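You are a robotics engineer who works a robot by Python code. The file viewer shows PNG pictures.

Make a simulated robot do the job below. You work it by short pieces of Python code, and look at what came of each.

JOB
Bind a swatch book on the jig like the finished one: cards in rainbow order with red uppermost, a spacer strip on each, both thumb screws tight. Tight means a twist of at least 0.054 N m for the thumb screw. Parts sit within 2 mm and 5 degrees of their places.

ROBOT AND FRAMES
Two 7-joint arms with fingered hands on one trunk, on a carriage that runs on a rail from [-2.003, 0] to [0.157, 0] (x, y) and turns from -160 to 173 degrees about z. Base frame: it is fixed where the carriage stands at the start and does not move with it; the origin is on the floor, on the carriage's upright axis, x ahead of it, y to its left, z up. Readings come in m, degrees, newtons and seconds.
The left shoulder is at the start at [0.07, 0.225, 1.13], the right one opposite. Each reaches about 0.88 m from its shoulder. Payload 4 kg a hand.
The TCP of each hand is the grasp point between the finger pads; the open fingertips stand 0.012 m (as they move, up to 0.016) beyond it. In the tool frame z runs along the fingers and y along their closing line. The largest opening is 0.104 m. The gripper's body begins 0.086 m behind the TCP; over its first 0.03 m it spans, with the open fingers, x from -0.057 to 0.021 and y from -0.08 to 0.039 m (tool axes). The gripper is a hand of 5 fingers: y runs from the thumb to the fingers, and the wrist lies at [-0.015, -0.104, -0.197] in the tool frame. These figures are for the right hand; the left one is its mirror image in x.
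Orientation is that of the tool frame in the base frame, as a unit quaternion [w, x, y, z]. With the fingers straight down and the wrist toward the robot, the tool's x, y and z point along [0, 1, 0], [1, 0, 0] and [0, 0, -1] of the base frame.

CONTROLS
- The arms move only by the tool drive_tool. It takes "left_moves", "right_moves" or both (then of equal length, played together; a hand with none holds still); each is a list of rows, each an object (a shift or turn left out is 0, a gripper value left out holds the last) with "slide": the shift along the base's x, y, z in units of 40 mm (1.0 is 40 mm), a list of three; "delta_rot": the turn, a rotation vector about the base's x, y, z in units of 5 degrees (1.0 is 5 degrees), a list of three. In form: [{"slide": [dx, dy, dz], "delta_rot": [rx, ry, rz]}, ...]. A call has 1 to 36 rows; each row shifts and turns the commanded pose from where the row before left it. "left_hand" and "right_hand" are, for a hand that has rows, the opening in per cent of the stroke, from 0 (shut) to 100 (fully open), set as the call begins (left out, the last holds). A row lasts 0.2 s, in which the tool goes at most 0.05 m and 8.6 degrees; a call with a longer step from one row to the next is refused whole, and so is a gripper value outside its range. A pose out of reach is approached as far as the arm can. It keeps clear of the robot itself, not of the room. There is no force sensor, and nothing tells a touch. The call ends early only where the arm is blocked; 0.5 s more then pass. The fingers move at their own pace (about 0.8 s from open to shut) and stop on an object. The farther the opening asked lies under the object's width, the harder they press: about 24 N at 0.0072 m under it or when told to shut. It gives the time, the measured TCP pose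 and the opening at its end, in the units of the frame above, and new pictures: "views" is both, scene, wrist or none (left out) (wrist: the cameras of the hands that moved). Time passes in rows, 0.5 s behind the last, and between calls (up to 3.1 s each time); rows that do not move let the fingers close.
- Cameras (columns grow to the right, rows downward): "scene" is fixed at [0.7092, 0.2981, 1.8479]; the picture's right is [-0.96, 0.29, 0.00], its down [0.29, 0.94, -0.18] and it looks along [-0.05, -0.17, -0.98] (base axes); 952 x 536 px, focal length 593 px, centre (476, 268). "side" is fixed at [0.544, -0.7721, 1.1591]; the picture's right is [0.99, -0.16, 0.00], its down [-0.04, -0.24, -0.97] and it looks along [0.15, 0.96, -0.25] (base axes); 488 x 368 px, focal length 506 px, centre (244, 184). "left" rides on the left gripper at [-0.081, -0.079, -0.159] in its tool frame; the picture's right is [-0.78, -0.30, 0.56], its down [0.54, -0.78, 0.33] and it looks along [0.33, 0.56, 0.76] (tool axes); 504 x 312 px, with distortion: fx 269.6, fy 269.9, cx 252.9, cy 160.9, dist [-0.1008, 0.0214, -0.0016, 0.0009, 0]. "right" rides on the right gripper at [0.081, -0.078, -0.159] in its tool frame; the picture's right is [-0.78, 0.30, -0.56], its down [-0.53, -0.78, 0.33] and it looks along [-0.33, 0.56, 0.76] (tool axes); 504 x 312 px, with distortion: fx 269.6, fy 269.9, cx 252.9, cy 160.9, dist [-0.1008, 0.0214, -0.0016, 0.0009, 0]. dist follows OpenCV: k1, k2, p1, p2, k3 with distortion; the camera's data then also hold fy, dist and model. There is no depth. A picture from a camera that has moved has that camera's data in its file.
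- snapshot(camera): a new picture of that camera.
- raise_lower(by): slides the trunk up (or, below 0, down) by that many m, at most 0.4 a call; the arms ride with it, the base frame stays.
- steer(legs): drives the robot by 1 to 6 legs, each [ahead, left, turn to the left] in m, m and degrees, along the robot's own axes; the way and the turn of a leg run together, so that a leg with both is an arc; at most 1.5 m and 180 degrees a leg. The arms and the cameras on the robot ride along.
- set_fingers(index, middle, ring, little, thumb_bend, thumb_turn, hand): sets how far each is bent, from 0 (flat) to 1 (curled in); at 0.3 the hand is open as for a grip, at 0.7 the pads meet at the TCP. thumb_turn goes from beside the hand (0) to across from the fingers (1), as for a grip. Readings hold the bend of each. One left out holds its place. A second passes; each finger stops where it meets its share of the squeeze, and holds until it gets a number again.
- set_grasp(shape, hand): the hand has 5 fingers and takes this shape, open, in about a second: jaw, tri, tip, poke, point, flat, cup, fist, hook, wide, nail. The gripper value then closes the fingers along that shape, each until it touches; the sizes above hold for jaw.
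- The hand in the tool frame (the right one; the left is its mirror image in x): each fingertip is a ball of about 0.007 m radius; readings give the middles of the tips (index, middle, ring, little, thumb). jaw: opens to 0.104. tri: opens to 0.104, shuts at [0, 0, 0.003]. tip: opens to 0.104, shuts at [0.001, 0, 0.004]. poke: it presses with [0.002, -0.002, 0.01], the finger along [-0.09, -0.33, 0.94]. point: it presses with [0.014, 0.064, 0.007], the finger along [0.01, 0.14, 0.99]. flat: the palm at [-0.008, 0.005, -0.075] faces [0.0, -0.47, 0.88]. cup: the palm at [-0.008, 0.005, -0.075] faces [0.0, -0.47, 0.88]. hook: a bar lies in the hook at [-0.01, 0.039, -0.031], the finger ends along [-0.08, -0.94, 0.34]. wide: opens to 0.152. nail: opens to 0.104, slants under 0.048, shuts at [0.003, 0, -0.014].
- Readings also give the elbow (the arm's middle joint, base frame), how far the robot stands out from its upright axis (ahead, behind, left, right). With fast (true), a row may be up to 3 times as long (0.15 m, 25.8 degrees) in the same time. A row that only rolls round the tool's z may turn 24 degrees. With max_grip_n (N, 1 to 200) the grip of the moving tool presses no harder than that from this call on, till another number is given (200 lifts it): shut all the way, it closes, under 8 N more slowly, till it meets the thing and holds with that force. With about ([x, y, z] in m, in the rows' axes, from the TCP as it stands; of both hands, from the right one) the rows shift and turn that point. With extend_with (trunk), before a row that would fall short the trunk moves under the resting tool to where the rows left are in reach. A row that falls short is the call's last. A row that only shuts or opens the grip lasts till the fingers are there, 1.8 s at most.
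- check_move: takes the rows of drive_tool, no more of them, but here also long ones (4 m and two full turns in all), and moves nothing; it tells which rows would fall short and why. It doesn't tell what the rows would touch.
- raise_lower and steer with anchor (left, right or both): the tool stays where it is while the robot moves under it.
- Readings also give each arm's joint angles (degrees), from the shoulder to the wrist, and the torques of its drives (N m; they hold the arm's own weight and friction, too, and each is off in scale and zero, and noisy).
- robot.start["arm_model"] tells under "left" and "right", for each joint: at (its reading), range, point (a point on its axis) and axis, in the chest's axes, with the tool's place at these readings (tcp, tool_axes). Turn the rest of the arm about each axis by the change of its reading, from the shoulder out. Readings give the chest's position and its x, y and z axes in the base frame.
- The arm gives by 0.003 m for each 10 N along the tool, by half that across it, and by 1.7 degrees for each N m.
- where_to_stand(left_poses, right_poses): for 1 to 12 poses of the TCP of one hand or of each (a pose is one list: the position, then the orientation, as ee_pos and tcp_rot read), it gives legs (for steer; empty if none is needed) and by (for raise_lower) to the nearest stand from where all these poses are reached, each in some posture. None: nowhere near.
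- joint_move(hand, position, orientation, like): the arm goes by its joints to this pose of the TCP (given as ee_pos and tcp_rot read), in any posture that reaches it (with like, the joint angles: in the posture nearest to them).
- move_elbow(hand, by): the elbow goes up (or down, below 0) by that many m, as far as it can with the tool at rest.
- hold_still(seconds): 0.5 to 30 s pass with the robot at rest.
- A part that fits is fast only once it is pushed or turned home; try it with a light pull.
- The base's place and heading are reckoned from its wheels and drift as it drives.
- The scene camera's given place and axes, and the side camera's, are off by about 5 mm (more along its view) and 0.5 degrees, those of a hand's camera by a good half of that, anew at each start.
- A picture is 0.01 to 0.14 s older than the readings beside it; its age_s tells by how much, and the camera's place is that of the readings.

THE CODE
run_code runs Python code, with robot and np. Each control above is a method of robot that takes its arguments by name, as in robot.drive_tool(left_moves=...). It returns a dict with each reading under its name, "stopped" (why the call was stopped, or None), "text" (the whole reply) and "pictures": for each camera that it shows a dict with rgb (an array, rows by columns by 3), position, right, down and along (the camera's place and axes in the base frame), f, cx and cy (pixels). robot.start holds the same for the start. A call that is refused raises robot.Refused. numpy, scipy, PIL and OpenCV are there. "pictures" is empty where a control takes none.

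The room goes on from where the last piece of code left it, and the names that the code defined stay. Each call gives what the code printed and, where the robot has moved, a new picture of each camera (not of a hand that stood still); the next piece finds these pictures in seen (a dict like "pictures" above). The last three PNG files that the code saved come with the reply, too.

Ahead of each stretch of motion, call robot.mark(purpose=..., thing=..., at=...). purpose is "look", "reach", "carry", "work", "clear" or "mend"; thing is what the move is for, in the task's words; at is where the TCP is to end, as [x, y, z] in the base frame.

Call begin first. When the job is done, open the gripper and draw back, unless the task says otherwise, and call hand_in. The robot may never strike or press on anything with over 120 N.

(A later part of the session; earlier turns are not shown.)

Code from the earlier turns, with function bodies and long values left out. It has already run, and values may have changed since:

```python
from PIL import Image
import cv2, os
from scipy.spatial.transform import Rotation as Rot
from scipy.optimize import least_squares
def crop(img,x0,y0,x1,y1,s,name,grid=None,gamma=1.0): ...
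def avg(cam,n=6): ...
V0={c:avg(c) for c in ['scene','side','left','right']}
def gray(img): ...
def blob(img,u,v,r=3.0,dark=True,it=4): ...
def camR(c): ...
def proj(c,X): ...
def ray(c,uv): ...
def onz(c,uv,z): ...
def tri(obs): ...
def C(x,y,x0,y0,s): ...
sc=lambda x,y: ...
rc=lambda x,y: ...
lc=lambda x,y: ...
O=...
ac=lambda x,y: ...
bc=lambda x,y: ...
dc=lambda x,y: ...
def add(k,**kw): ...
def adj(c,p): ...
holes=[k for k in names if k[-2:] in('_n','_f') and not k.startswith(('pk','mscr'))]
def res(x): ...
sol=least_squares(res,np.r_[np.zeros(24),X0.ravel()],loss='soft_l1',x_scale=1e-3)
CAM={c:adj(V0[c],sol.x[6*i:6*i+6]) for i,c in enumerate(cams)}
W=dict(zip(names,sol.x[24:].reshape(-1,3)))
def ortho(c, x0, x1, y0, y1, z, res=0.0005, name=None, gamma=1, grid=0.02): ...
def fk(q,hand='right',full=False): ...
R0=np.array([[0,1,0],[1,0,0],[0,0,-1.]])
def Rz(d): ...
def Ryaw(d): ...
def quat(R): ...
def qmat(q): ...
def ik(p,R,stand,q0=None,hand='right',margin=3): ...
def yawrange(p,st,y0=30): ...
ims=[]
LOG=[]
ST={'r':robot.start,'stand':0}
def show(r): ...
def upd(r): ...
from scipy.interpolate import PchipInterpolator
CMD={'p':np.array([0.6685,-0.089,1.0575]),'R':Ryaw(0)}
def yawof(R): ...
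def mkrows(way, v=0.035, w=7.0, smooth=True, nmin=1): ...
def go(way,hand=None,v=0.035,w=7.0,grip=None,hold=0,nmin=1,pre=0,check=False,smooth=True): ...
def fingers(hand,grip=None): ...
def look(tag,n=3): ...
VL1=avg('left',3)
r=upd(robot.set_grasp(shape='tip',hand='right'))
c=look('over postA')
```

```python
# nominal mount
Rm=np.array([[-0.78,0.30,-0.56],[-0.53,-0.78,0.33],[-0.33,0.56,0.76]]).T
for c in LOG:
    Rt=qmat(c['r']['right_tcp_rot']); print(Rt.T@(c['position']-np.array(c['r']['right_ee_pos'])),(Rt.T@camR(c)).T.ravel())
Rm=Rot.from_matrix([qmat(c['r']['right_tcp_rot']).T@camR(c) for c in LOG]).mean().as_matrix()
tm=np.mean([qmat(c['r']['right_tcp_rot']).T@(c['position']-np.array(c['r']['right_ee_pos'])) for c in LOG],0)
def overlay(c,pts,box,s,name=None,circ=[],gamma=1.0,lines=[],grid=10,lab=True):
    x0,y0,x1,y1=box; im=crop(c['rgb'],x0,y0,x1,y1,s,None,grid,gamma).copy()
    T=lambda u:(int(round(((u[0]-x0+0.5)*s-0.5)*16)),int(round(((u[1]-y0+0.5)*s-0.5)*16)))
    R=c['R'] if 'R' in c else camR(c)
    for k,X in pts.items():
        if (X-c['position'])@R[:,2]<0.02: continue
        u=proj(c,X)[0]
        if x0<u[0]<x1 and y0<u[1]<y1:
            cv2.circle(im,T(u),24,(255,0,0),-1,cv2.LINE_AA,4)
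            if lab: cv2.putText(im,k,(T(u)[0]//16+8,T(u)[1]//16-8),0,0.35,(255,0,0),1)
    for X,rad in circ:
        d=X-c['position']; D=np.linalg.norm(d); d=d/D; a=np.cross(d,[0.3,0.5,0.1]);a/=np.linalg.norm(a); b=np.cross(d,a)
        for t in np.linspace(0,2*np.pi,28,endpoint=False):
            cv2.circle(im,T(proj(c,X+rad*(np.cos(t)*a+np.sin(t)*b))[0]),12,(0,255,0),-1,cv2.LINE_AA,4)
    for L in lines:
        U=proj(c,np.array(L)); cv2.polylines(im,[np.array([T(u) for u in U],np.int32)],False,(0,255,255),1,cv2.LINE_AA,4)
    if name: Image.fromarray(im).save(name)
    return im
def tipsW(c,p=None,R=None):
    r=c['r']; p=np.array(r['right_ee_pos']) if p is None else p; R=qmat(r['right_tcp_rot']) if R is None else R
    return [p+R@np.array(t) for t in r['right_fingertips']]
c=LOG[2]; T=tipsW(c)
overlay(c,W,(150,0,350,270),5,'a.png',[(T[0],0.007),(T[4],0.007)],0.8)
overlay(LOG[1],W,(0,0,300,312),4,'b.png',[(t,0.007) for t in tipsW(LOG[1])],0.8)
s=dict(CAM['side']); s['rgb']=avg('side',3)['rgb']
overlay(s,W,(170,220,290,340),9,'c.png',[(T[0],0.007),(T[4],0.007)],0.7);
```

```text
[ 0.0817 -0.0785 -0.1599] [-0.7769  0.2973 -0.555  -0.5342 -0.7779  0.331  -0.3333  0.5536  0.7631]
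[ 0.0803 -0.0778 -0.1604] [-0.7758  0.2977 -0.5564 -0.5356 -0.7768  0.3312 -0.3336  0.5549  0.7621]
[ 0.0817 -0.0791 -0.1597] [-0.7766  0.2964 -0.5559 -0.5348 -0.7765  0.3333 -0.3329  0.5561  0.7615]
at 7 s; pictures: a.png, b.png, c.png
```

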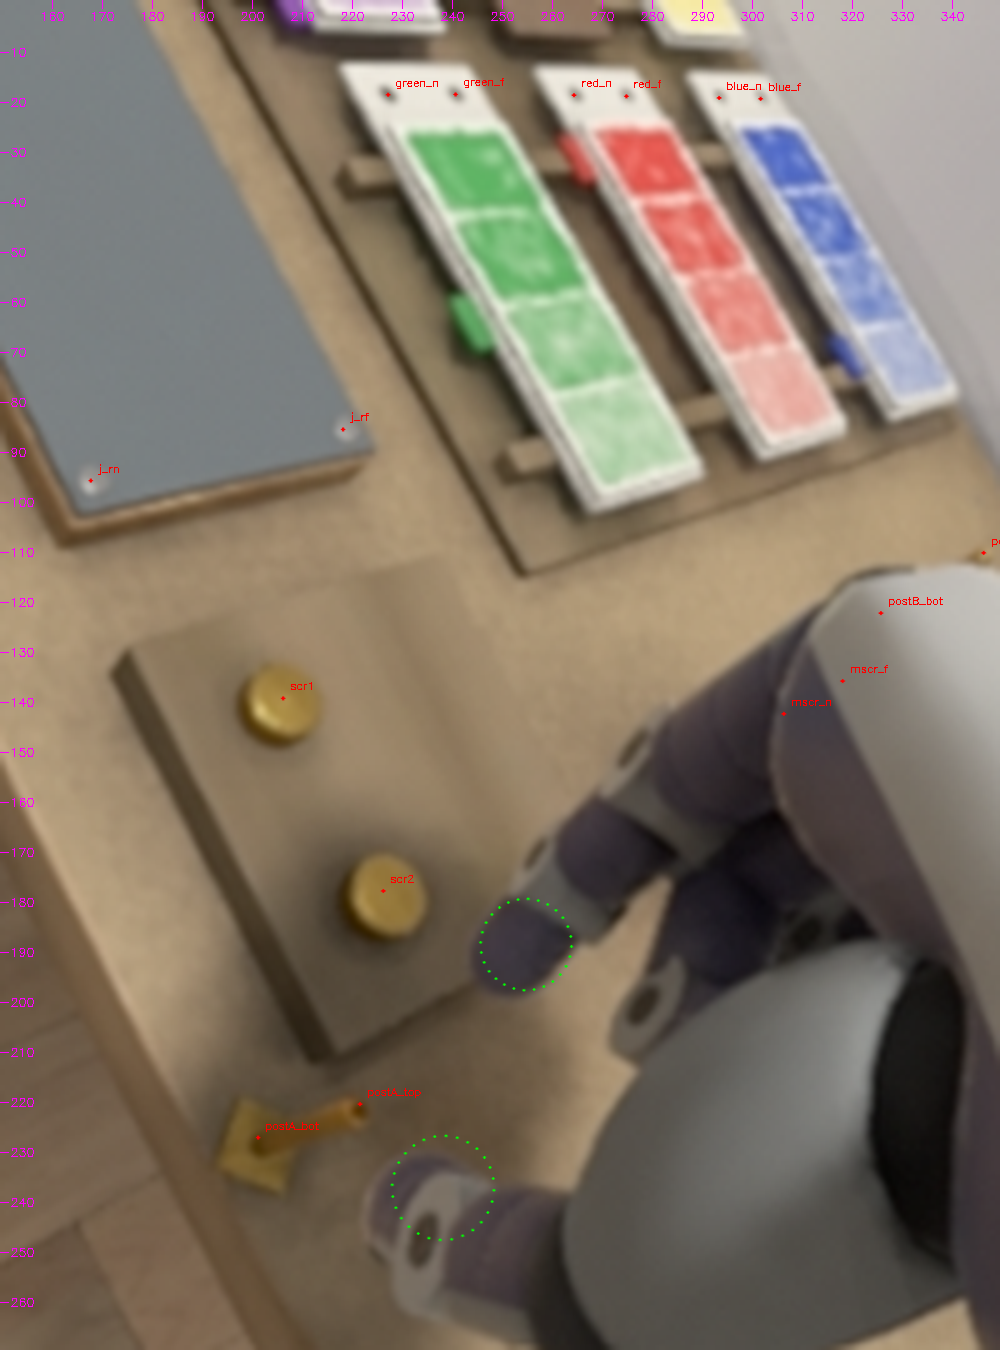

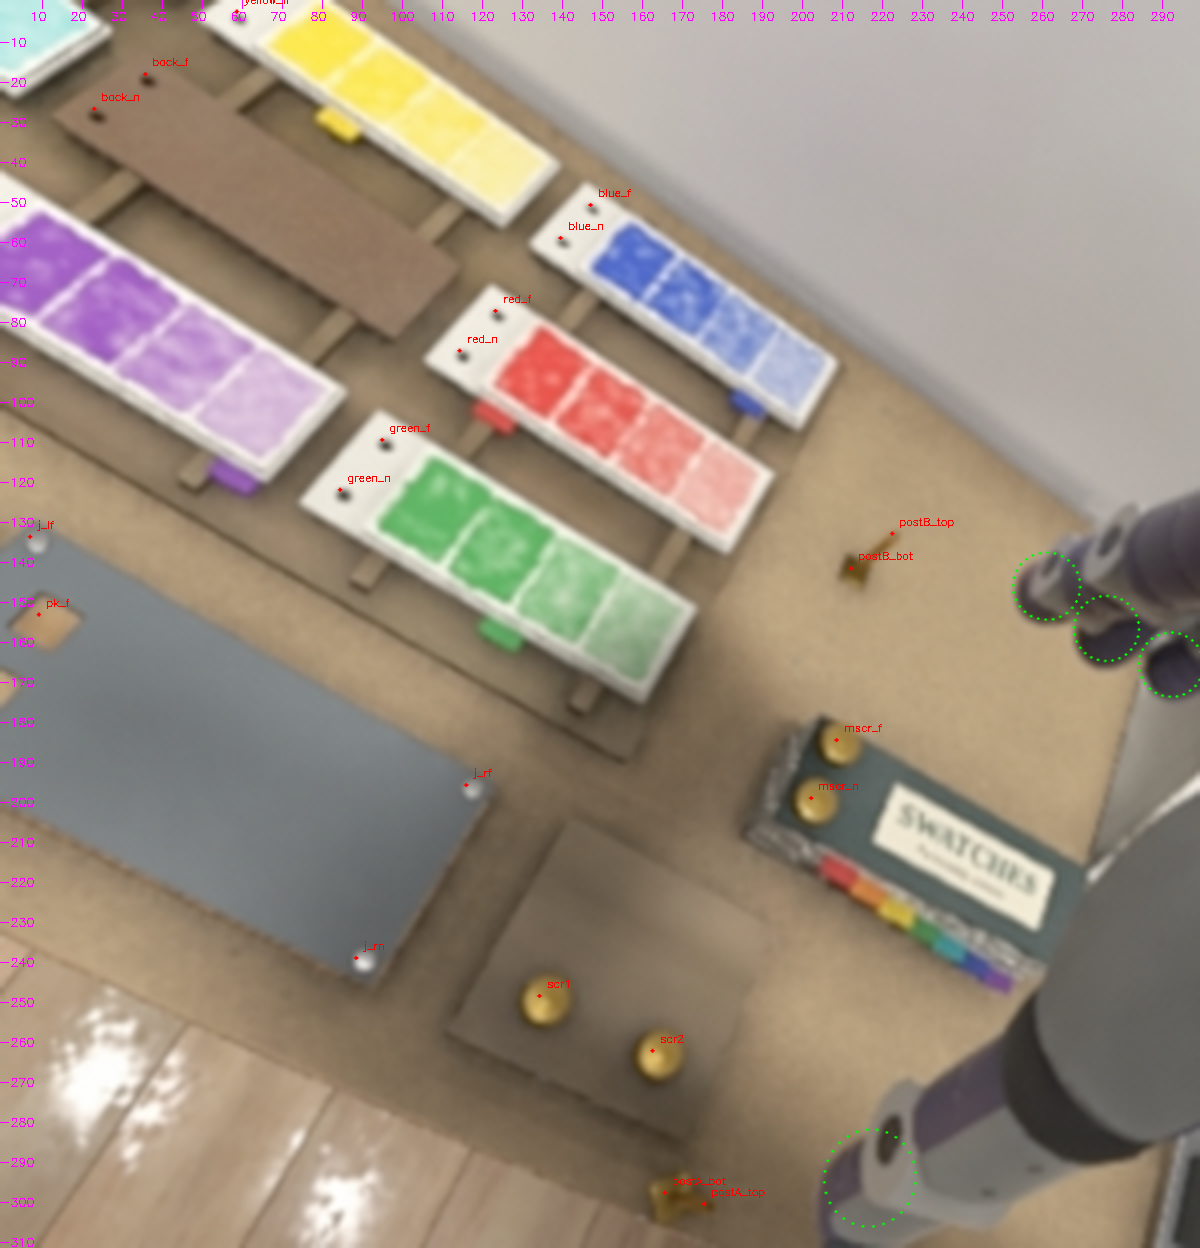

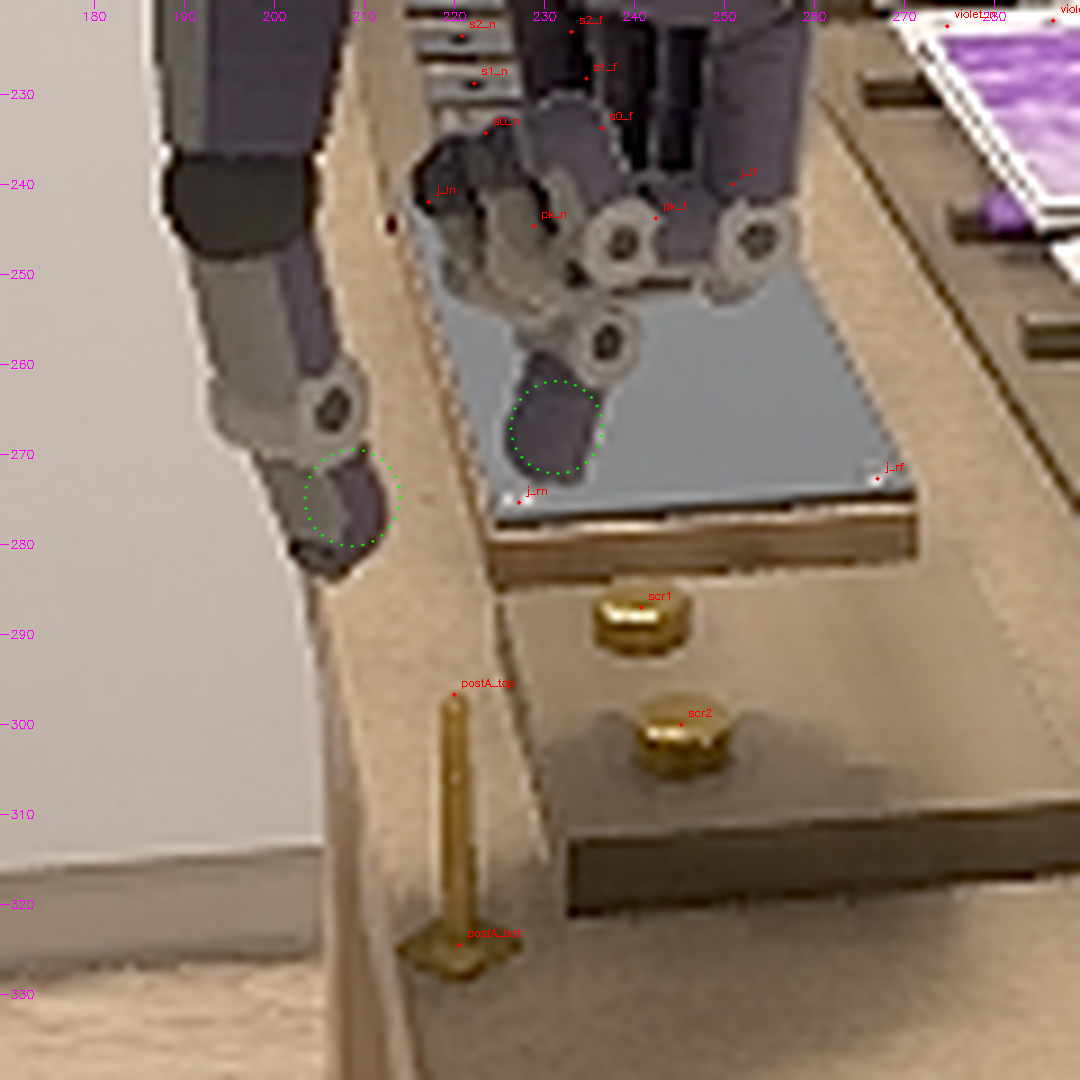

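```python
from scipy.sparse import lil_matrix
tm=np.array([0.081,-0.078,-0.1595])
def C_(x,y,box,s): return np.array(C(x,y,box[0],box[1],s))
def autoobs(c,cam,keys,off=(0,0),maxd=1.6,verbose=True):
    out={}
    for k in keys:
        u=proj(cam,W[k])[0]+off; D=np.linalg.norm(W[k]-cam['position'])
        if (W[k]-cam['position'])@(cam['R'] if 'R' in cam else camR(cam))[:,2]<0.05: continue
        if not(6<u[0]<497 and 6<u[1]<305): continue
        dark=not k.startswith('j_'); r=max(2.6,270*(0.0032 if dark else 0.0035)/D+0.8)
        n=blob(c['rgb'],u[0],u[1],r=r,dark=dark,it=6)
        g=gray(c['rgb']); Y,X=np.mgrid[:312,:504]; d=np.hypot(X-n[0],Y-n[1])
        ring=g[(d>r-0.5)&(d<r+1)]; con=(np.median(ring)-g[d<1.3].mean())*(1 if dark else -1)
        if np.linalg.norm(n-u)<maxd and con>12: out[k]=n
        elif verbose: print('  rej',k,np.round(n-u,1),round(con))
    return out
LOG[0]['obs']=dict(O['right'])
LOG[1]['obs']=autoobs(LOG[1],LOG[1],['back_n','back_f','blue_n','blue_f','red_n','red_f','green_n','green_f','j_lf','j_rf','j_rn'],off=(0.8,1.3))
b=(0,0,300,312)
LOG[1]['obs'].update(postB_bot=C_(853,569,b,4),postB_top=C_(893,537,b,4),scr1=C_(547,999,b,4),scr2=C_(660,1054,b,4),mscr_n=C_(816,801,b,4),mscr_f=C_(840,742,b,4),postA_bot=C_(670,1197,b,4),postA_top=C_(709,1207,b,4))
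LOG[2]['obs']=autoobs(LOG[2],LOG[2],['blue_n','blue_f','red_n','red_f','green_n','green_f','j_rf','j_rn'],off=(0,0.4))
b=(150,0,350,270)
LOG[2]['obs'].update(postA_top=C_(358,1110,b,5),postA_bot=C_(259,1146,b,5),scr1=C_(284,700,b,5),scr2=C_(387,893,b,5))
VL1['obs']=autoobs(VL1,adj(VL1,sol.x[12:18]),[k for k in W if (k in holes or k.startswith('j_'))],maxd=2.2)
print(len(VL1['obs']))
def sigpx(k): 
    if k in holes: return 0.13
    if k.startswith('j_'): return 0.3
    if k.startswith('P'): return 0.2
    return 0.4
def toolmeas(c):
    # mean of the picture's pose, the reading and the commanded pose
    Rc=camR(c)@Rm.T; pc=c['position']-Rc@tm
    Rr=qmat(c['r']['right_tcp_rot']); pr=np.array(c['r']['right_ee_pos'])
    return (pc+pr+c['cmd_p'])/3, Rot.from_matrix([Rc,Rr,c['cmd_R']]).mean().as_matrix()
CAL={'mount':np.zeros(6),'stand':{0:np.zeros(3),1:np.zeros(3)}}
def s2m(p,R,s):
    c0=np.array([0.667,0.129,0]); Q=Rz(np.degrees(s[2])); return Q@(p-c0)+c0+np.array([s[0],s[1],0]),Q@R
def m2s(p,R,s):
    c0=np.array([0.667,0.129,0]); Q=Rz(np.degrees(s[2])); return Q.T@(p-c0-np.array([s[0],s[1],0]))+c0,Q.T@R
def mkcam(c,p,R,m):
    d={k:c[k] for k in('f','fy','cx','cy','dist','rgb')}; d['position']=p+R@(tm+m[:3]); d['R']=R@Rm@Rot.from_rotvec(m[3:]).as_matrix(); d['tp']=p; d['tR']=R; return d
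def viewcam(c,dv=None,m=None,s=None):
    if 'tm' not in c: c['tm']=toolmeas(c)
    dv=c.get('dv',np.zeros(6)) if dv is None else dv; m=CAL['mount'] if m is None else m; s=CAL['stand'][c['stand']] if s is None else s
    p,R=s2m(*c['tm'],s); return mkcam(c,p+dv[:3],Rot.from_rotvec(dv[3:]).as_matrix()@R,m)
FIX={'scene':(V0['scene'],O['scene'],0.005,0.5),'side':(V0['side'],O['side'],0.005,0.5),'left':(V0['left'],O['left'],0.003,0.3),'left1':(VL1,VL1['obs'],0.004,0.4)}
FP={'scene':sol.x[:6],'side':sol.x[6:12],'left':sol.x[12:18],'left1':sol.x[12:18]}
SP,SR=0.0005,np.radians(0.1)
def BA(verbose=True):
    views=[c for c in LOG if c.get('obs')]; nm=list(W); ix={k:i for i,k in enumerate(nm)}; fx=list(FIX); sts=sorted(CAL['stand'])
    x0=np.r_[CAL['mount'],np.concatenate([CAL['stand'][s] for s in sts]),np.concatenate([FP[k] for k in fx]),np.concatenate([c.get('dv',np.zeros(6)) for c in views]),np.array([W[k] for k in nm]).ravel()]
    o1=6;o2=o1+3*len(sts);o3=o2+6*len(fx);o4=o3+6*len(views); Xi=x0[o4:].copy()
    blocks=[]
    def lm(ks): return [o4+3*ix[k]+j for k in ks for j in range(3)]
    blocks.append((lambda x:np.r_[x[:3]/0.002,x[3:6]/np.radians(0.3)],list(range(6))))
    for i,s in enumerate(sts):
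        sg=np.array([1e-5,1e-5,1e-5]) if s==1 else np.array([0.003,0.003,0.005])
        blocks.append((lambda x,i=i,sg=sg:x[o1+3*i:o1+3*i+3]/sg,list(range(o1+3*i,o1+3*i+3))))
    for i,k in enumerate(fx):
        c,ob,sp,sr=FIX[k]; ks=list(ob); idx=[ix[q] for q in ks]; U=np.array([ob[q] for q in ks]); w=np.array([sigpx(q) for q in ks])[:,None]
        def f(x,i=i,c=c,idx=idx,U=U,w=w,sp=sp,sr=sr):
            p=x[o2+6*i:o2+6*i+6]; return np.r_[((proj(adj(c,p),x[o4:].reshape(-1,3)[idx])-U)/w).ravel(),p[:3]/sp,p[3:]/np.radians(sr)]
        blocks.append((f,list(range(o2+6*i,o2+6*i+6))+lm(ks)))
    for i,c in enumerate(views):
        ob=c['obs']; ks=list(ob); idx=[ix[q] for q in ks]; U=np.array([ob[q] for q in ks]); w=np.array([sigpx(q) for q in ks])[:,None]; j=sts.index(c['stand'])
        def f(x,i=i,c=c,idx=idx,U=U,w=w,j=j):
            dv=x[o3+6*i:o3+6*i+6]; cam=viewcam(c,dv,x[:6],x[o1+3*j:o1+3*j+3])
            return np.r_[((proj(cam,x[o4:].reshape(-1,3)[idx])-U)/w).ravel(),dv[:3]/SP,dv[3:]/SR]
        blocks.append((f,list(range(6))+list(range(o1+3*j,o1+3*j+3))+list(range(o3+6*i,o3+6*i+6))+lm(ks)))
    for grp in GR:
        idx=[ix[k] for k in grp]
        blocks.append((lambda x,idx=idx:(x[o4:].reshape(-1,3)[idx,2]-x[o4:].reshape(-1,3)[idx,2].mean())/0.00015,[o4+3*i+2 for i in idx]))
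    x=x0.copy()
    for it in range(5):
        H=np.zeros((len(x),len(x))); g=np.zeros(len(x)); cost=0;n=0
        for f,vs in blocks:
            r=f(x); J=np.zeros((len(r),len(vs)))
            for j,v in enumerate(vs):
                x[v]+=1e-6; J[:,j]=(f(x)-r)/1e-6; x[v]-=1e-6
            w=1/np.sqrt(1+(r/2)**2); H[np.ix_(vs,vs)]+=J.T@(J*w[:,None]); g[vs]+=J.T@(w*r); cost+=(w*r*r).sum(); n+=len(r)
        I=np.arange(o4,len(x)); H[I,I]+=1/0.01**2; g[I]+=(x[o4:]-Xi)/0.01**2
        dx=-np.linalg.solve(H,g); x+=dx
        if np.abs(dx).max()<2e-5: break
    sd=np.sqrt(np.diag(np.linalg.inv(H)))
    CAL['mount']=x[:6].copy()
    for i,s in enumerate(sts): CAL['stand'][s]=x[o1+3*i:o1+3*i+3].copy()
    for i,k in enumerate(fx): FP[k]=x[o2+6*i:o2+6*i+6].copy(); CAM[k]=adj(FIX[k][0],FP[k])
    for i,c in enumerate(views): c['dv']=x[o3+6*i:o3+6*i+6].copy()
    for k in nm: W[k]=x[o4+3*ix[k]:o4+3*ix[k]+3].copy()
    print('cost',round(cost),'n',n,'par',len(x),'mount mm',x[:3]*1000,'deg',np.degrees(x[3:6]),'sd',sd[:3]*1000); print('stands',CAL['stand'])
    if verbose:
        for c in views:
            cam=viewcam(c); e=np.array([proj(cam,W[k])[0]-u for k,u in c['obs'].items()])
            print(c['tag'],'dv',np.round(c['dv'][:3]*1000,2),np.round(np.degrees(c['dv'][3:]),2),'rms %.2f'%np.sqrt((e**2).mean()),'true-cmd',np.round(1000*(m2s(cam['tp'],cam['tR'],CAL['stand'][c['stand']])[0]-c['cmd_p']),1))
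GR=[[k for k in holes if k[0]=='s'],[k for k in holes if k[0]!='s' and k[:4] not in('back','fron') and k in W],['j_lf','j_ln','j_rf','j_rn'],['scr1','scr2'],['postA_top','postB_top'],['postA_bot','postB_bot'],['pk_n','pk_f']]
BA()
for k in ['postA_top','postA_bot','postB_top','postB_bot','pk_n','pk_f','scr1','scr2','green_n','green_f','s0_n','s0_f','j_rn']: print(k,W[k])
cam=viewcam(LOG[2]); print(cam['tp'])
overlay(cam,W,(180,160,290,270),9,'a.png',[(t,0.007) for t in tipsW(LOG[2],cam['tp'],cam['tR'])],0.8)
x,y,_=W['postA_bot']; ortho(cam,x-0.02,x+0.02,y-0.02,y+0.02,0.8015,0.00005,'b.png',grid=0.005,gamma=0.8);
```

```text
rej s4_n [-1.  -0.1] 6
31
cost 91 n 450 par 189 mount mm [-0.0146  0.7072 -0.8651] deg [ 0.0179 -0.1529  0.2109] sd [1.0407 0.9759 1.1617]
stands {0: array([-0.0004, -0.0009, -0.0002]), 1: array([ 0.,  0., -0.])}
start dv [-0.01 -0.02  0.37] [ 0.06 -0.04 -0.  ] rms 0.17 true-cmd [-0.2  0.4  0.4]
after steer dv [-0.05 -0.03  0.22] [-0.01 -0.02 -0.04] rms 0.15 true-cmd [ 0.2 -0.3  1.3]
over postA dv [ 0.05  0.1  -0.58] [-0.05  0.04  0.03] rms 0.15 true-cmd [ 0.4  0.2 -0.8]
postA_top [ 0.6071 -0.1426  0.8427]
postA_bot [ 0.6072 -0.1427  0.8007]
postB_top [ 0.8772 -0.101   0.8427]
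postB_bot [ 0.8786 -0.1009  0.8007]
pk_n [0.6538 0.128  0.8136]
pk_f [0.6801 0.1283 0.8136]
scr1 [ 0.6475 -0.0674  0.819 ]
scr2 [ 0.6475 -0.1115  0.819 ]
green_n [0.7699 0.0843 0.8158]
green_f [0.796  0.0848 0.8158]
s0_n [0.65   0.1817 0.8156]
s0_f [0.6761 0.1809 0.8155]
j_rn [ 0.6335 -0.0102  0.8135]
[ 0.6079 -0.1423  0.8842]
at 7 s; pictures: a.png, b.png
```

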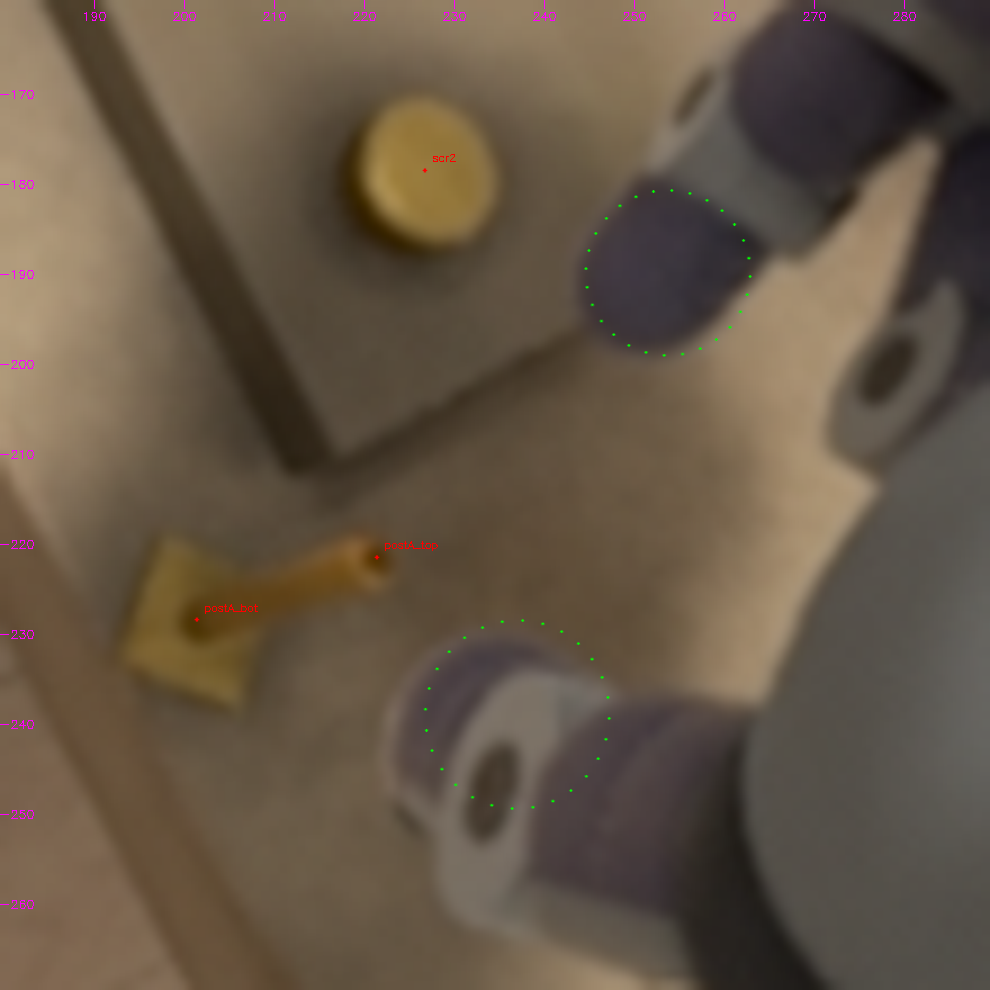

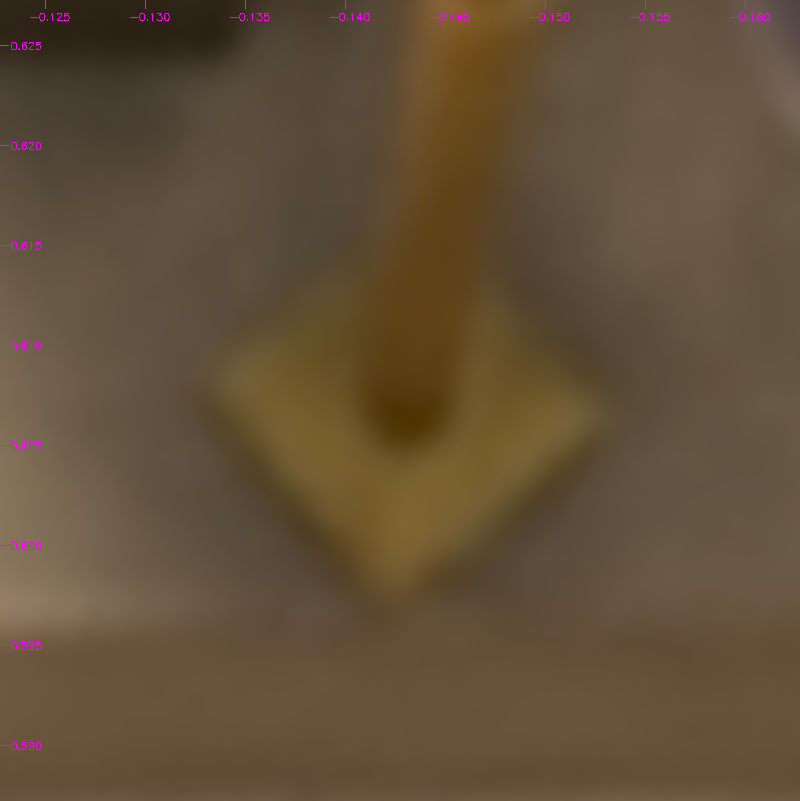

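```python
def localize(c,keys=None,extra={},maxd=2.0,verbose=True):
    cam=viewcam(c,np.zeros(6)); keys=[k for k in W if (k in holes or k.startswith('j_')) and k not in GONE] if keys is None else keys
    ob=autoobs(c,cam,keys,maxd=maxd,verbose=False); ob.update(extra)
    for it in range(3):
        ks=list(ob)
        if not ks: c['dv']=np.zeros(6); break
        X=np.array([W[k] for k in ks]); U=np.array([ob[k] for k in ks]); w=np.array([sigpx(k)*1.3 for k in ks])[:,None]
        s=least_squares(lambda dv:np.r_[((proj(viewcam(c,dv),X)-U)/w).ravel(),dv[:3]/SP,dv[3:]/SR],np.zeros(6),loss='soft_l1',x_scale=1e-3)
        c['dv']=s.x; e=np.linalg.norm(proj(viewcam(c),X)-U,axis=1)/w[:,0]
        bad=[k for k,q in zip(ks,e) if q>4.5 and k not in extra]
        if not bad: break
        for k in bad: ob.pop(k)
    c['obs']=ob; cam=viewcam(c); p,R=m2s(cam['tp'],cam['tR'],CAL['stand'][c['stand']])
    if verbose:
        print(' loc',c['tag'],{k:np.round(proj(cam,W[k])[0]-u,1).tolist() for k,u in ob.items()})
        print('   dv',np.round(c['dv'][:3]*1000,2),np.round(np.degrees(c['dv'][3:]),2),'tcp(map)',cam['tp'],'true-cmd',np.round(1000*(p-c['cmd_p']),1),np.round(Rot.from_matrix(R@c['cmd_R'].T).as_rotvec(degrees=True),2))
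    return cam
GONE=set()
def sidecam(n=3):
    s=dict(CAM['side']); s['rgb']=avg('side',n)['rgb']; return s
def scenecam(n=3):
    s=dict(CAM['scene']); s['rgb']=avg('scene',n)['rgb']; return s
def boxat(cam,X,hw,hh=None):
    hh=hw if hh is None else hh; u=proj(cam,X)[0]; H,Wd=cam['rgb'].shape[:2]
    x0=int(np.clip(u[0]-hw,0,Wd-2*hw)); y0=int(np.clip(u[1]-hh,0,H-2*hh)); return (x0,y0,x0+2*hw,y0+2*hh)
def duo(c,cam,X,name='a.png',pts=None,hw=50,s=7,shw=35,ss=10,tips=(0,4),lines=[],gamma=0.75):
    T=tipsW(c,cam['tp'],cam['tR']); circ=[(T[i],0.007) for i in tips]; pts={} if pts is None else pts
    sd=sidecam(); c['side']=sd['rgb']
    a=overlay(cam,pts,boxat(cam,X,hw),s,None,circ,gamma,lines); b=overlay(sd,pts,boxat(sd,X,shw),ss,None,circ,gamma,lines)
    h=min(a.shape[0],b.shape[0]); Image.fromarray(np.hstack([a[:h],b[:h]])).save(name)
go(([0.6069,-0.1428,0.831],35),v=0.022)
c=look('at postA'); cam=localize(c)
duo(c,cam,cam['tp'],pts={k:W[k] for k in('postA_top','postA_bot')})
```

```text
t 8.1 stop None p [ 0.6071 -0.144   0.8308] yaw 34.97 tilt 0.00 0.26 w 0.0241 q [37.9, 53.9, -67.7, 119.9, 35.1, -53.1, 33.6] chest [0.1563, -0.0002, 1.2304]
   rows 3 meas-cmd mm [ 0.2 -1.2 -0.2]
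look 3 at postA
 loc at postA {'j_rf': [-0.0, 0.2], 'j_rn': [-0.2, -0.1]}
   dv [-0.38  0.15 -0.16] [-0.01  0.02  0.02] tcp(map) [ 0.6068 -0.1434  0.8309] true-cmd [-0.1 -0.6 -0.1] [ 0.13  0.1  -0.01]
at 8 s; pictures: scene, right, side, a.png
```

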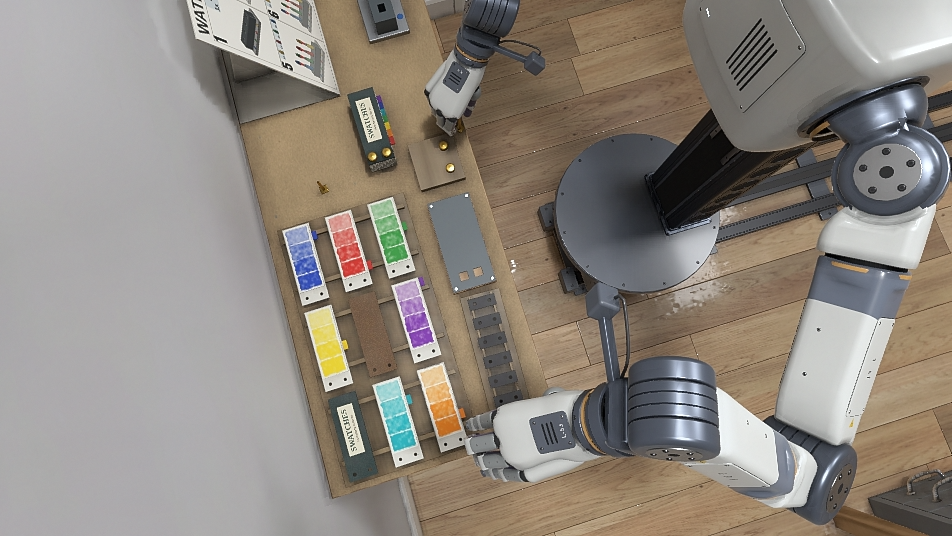

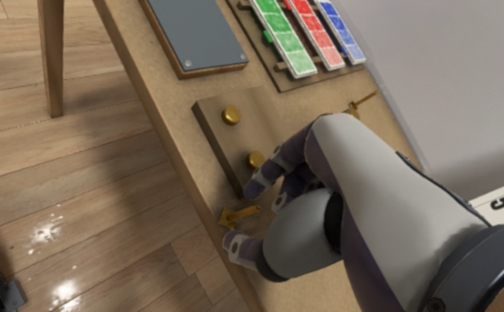

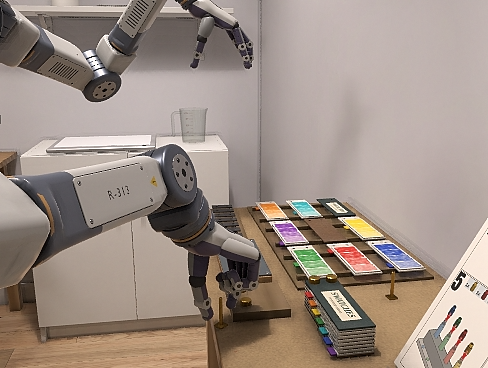

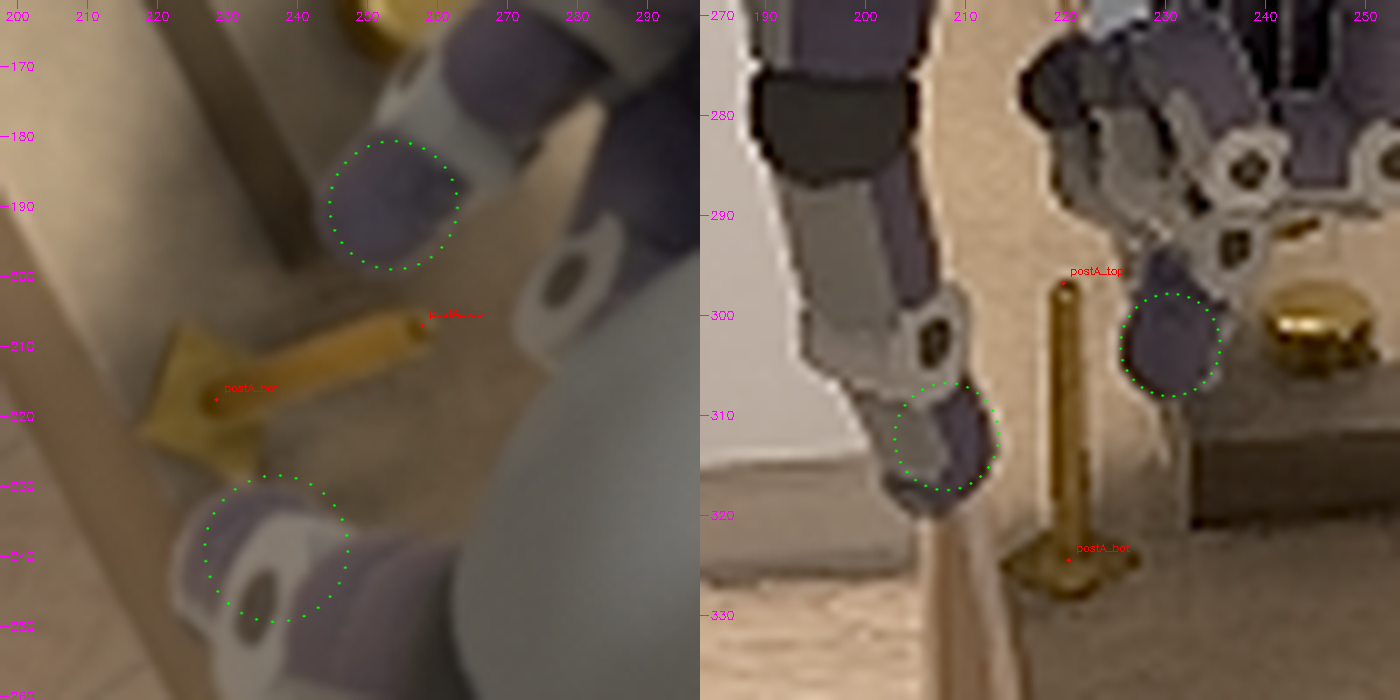

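```python
r=fingers(0,grip=7)
c=look('postA pinched'); cam=localize(c)
duo(c,cam,cam['tp'],pts={k:W[k] for k in('postA_top','postA_bot')})
```

```text
t 9.4 stop None p [ 0.6073 -0.144   0.8309] yaw 34.97 tilt 0.00 0.26 w 0.0 q [37.9, 53.9, -67.6, 119.9, 35.1, -53.1, 33.6] chest [0.1564, -0.0003, 1.2304]
   tips [[0.0022, 0.0027, 0.0036], [-0.0087, -0.0041, -0.0492], [-0.0255, -0.0072, -0.0575], [-0.0352, -0.0081, -0.0644], [0.0005, -0.0115, 0.0037]] [0.69, 0.94, 0.96, 0.97, 0.69, 1.0]
look 4 postA pinched
 loc postA pinched {'j_rf': [-0.0, 0.0], 'j_rn': [-0.1, 0.0]}
   dv [-0.2   0.02 -0.15] [-0.01  0.01  0.02] tcp(map) [ 0.6071 -0.1435  0.831 ] true-cmd [ 0.2 -0.7 -0. ] [ 0.13  0.09 -0.01]
at 9 s; pictures: scene, right, side, a.png
```

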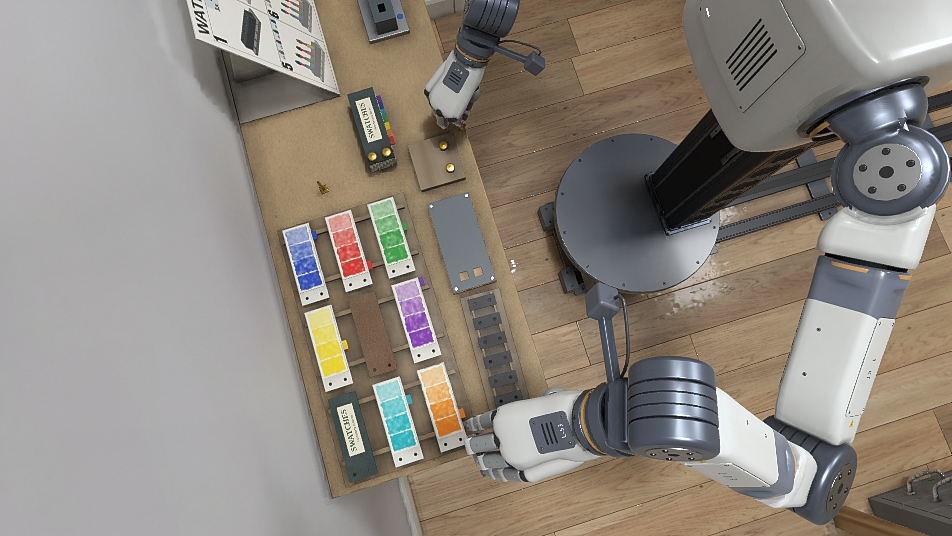

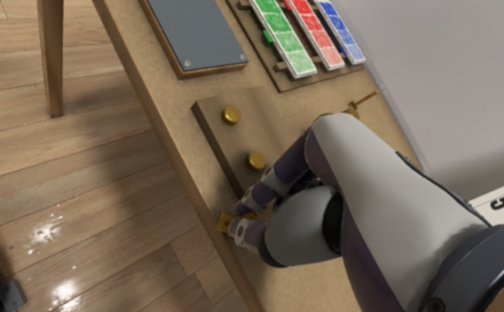

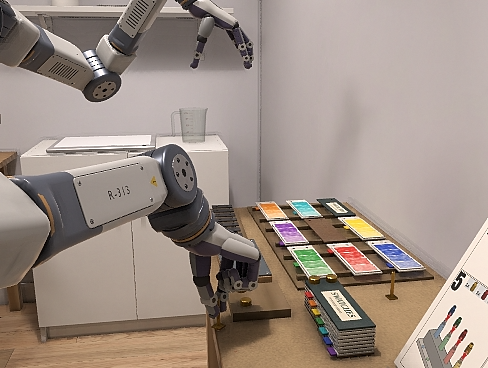

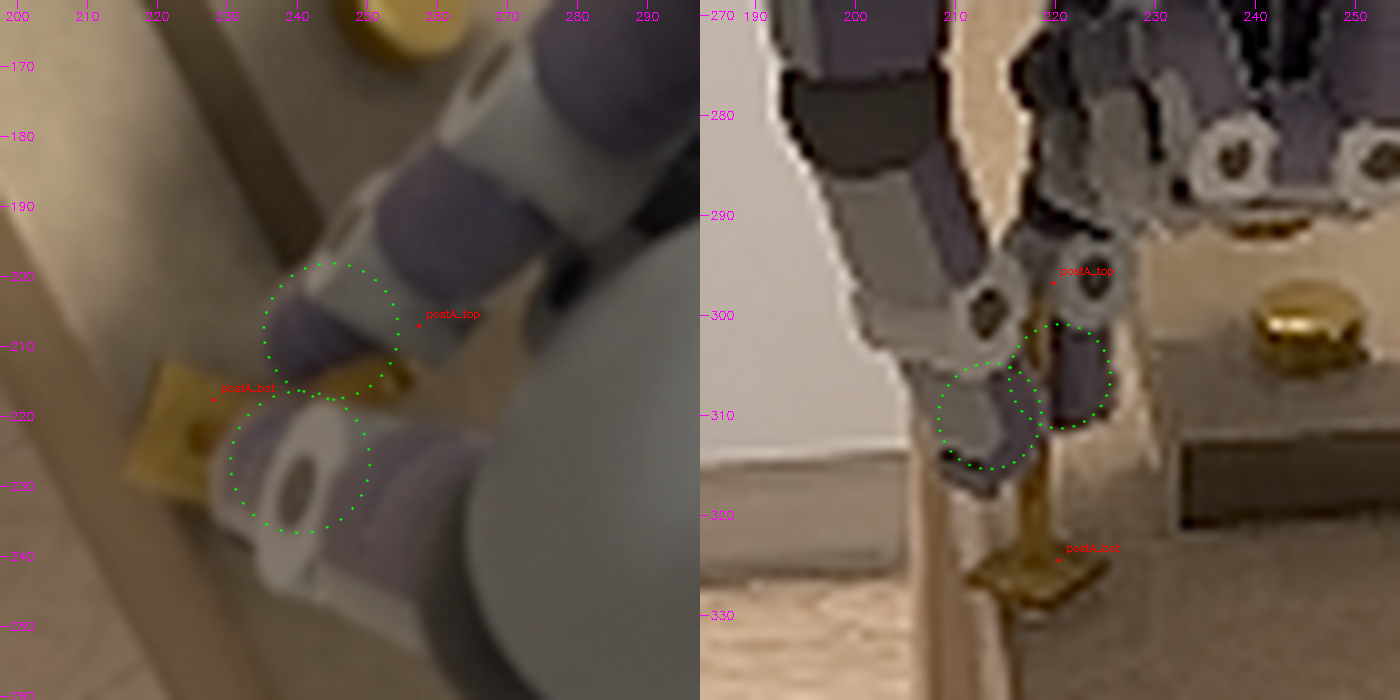

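```python
off=np.array([0.001,-0.0045,0]); yw=-6.5
tgt=W['pk_n']-Ryaw(yw)@off; tgt[2]=0.851
way=[([0.608,-0.141,0.862],35),([0.63,-0.03,0.872],18),([tgt[0]-0.003,tgt[1]-0.015,0.866],yw+2),(tgt,yw)]
go(way,check=True)
robot.mark(purpose='carry',thing='first binding post',at=[float(x) for x in tgt])
go(way,v=0.03)
c=look('postA over pocket'); cam=localize(c)
duo(c,cam,W['pk_n']+[0.005,0,0.01],pts={k:W[k] for k in('pk_n','pk_f')})
```

```text
every row is in reach
right fingertips at the last pose, as now bent (base frame): [[0.662, 0.128, 0.848], [0.654, 0.118, 0.901], [0.649, 0.102, 0.909], [0.647, 0.091, 0.916], [0.647, 0.128, 0.848]]
t 12.5 stop None p [0.659  0.1252 0.8517] yaw -6.49 tilt 0.09 0.08 w 0.0 q [47.5, -3.4, -75.0, 85.9, 8.5, -95.7, 80.4] chest [0.1564, -0.0004, 1.2306]
   rows 13 meas-cmd mm [ 0.798  -1.2583  0.7   ]
look 5 postA over pocket
 loc postA over pocket {'back_n': [-0.1, 0.1], 'blue_f': [0.1, 0.0], 'blue_n': [-0.0, -0.1], 'green_f': [-0.1, -0.1], 'green_n': [-0.0, 0.1], 'j_ln': [0.4, -0.1], 'j_rn': [0.0, 0.5], 'red_f': [-0.0, 0.0], 'red_n': [0.0, 0.0], 's3_f': [-0.0, -0.0], 'violet_f': [0.0, 0.0], 'violet_n': [0.1, -0.1]}
   dv [-0.84  0.67 -0.07] [0.01 0.1  0.01] tcp(map) [0.6579 0.127  0.8514] true-cmd [-0.3  0.5  0.4] [ 0.09  0.15 -0.  ]
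at 13 s; pictures: scene, right, side, a.png
```

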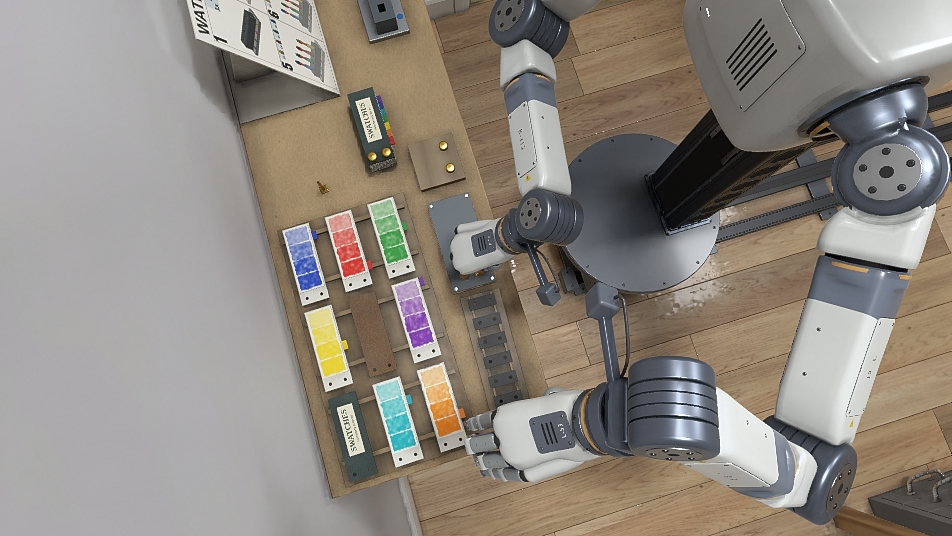

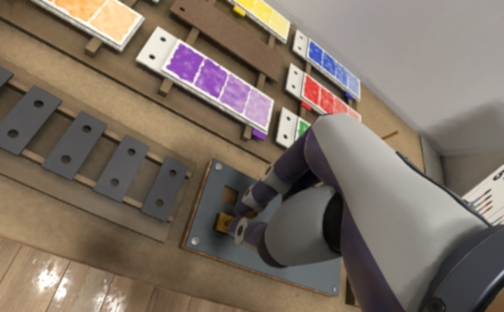

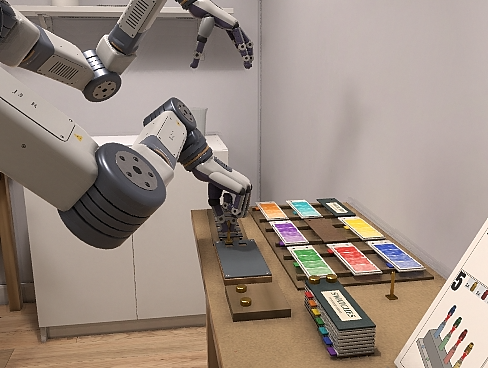

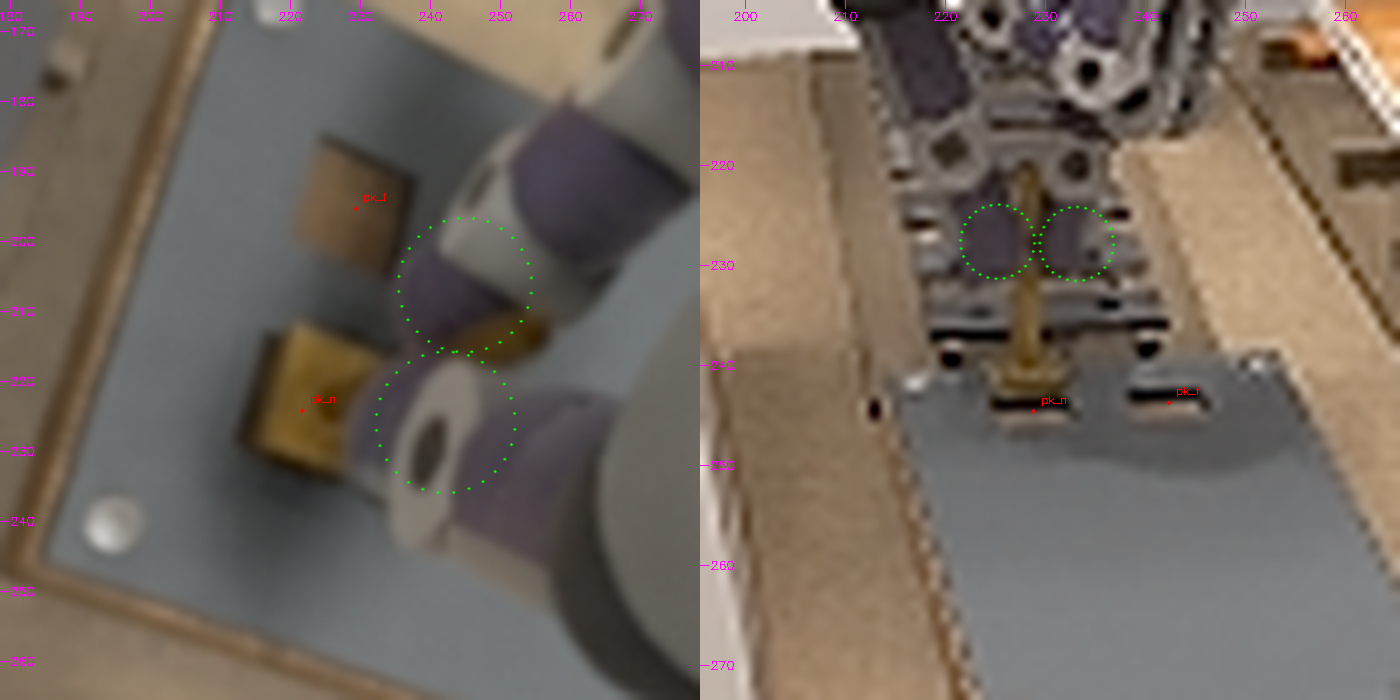

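```python
print(ST['r']['right_elbow'])
def sq(cx,cy,z,a,yaw=0):
    return [np.array([cx,cy,z])+Rz(yaw)@np.array([i*a/2,j*a/2,0]) for i,j in((1,1),(1,-1),(-1,-1),(-1,1),(1,1))]
def orth2(cam,X,z,h=0.02,res=0.00007,gamma=0.8,grid=0.005,hx=None):
    hx=h if hx is None else hx
    return ortho(cam,X[0]-hx,X[0]+hx,X[1]-h,X[1]+h,z,res,None,gamma,grid)
X=(W['pk_n']+W['pk_f'])/2
a=orth2(cam,X,0.8132,h=0.02,hx=0.03,res=0.00006); b=orth2(cam,X,0.822,h=0.02,hx=0.03,res=0.00006)
Image.fromarray(np.hstack([a,b])).save('a.png')
ortho(cam,0.62,0.82,0.13,0.33,0.8157,0.0002,'b.png',gamma=0.8,grid=0.01);
```

```text
[0.4778, -0.1858, 1.004]
at 13 s; pictures: a.png, b.png
```

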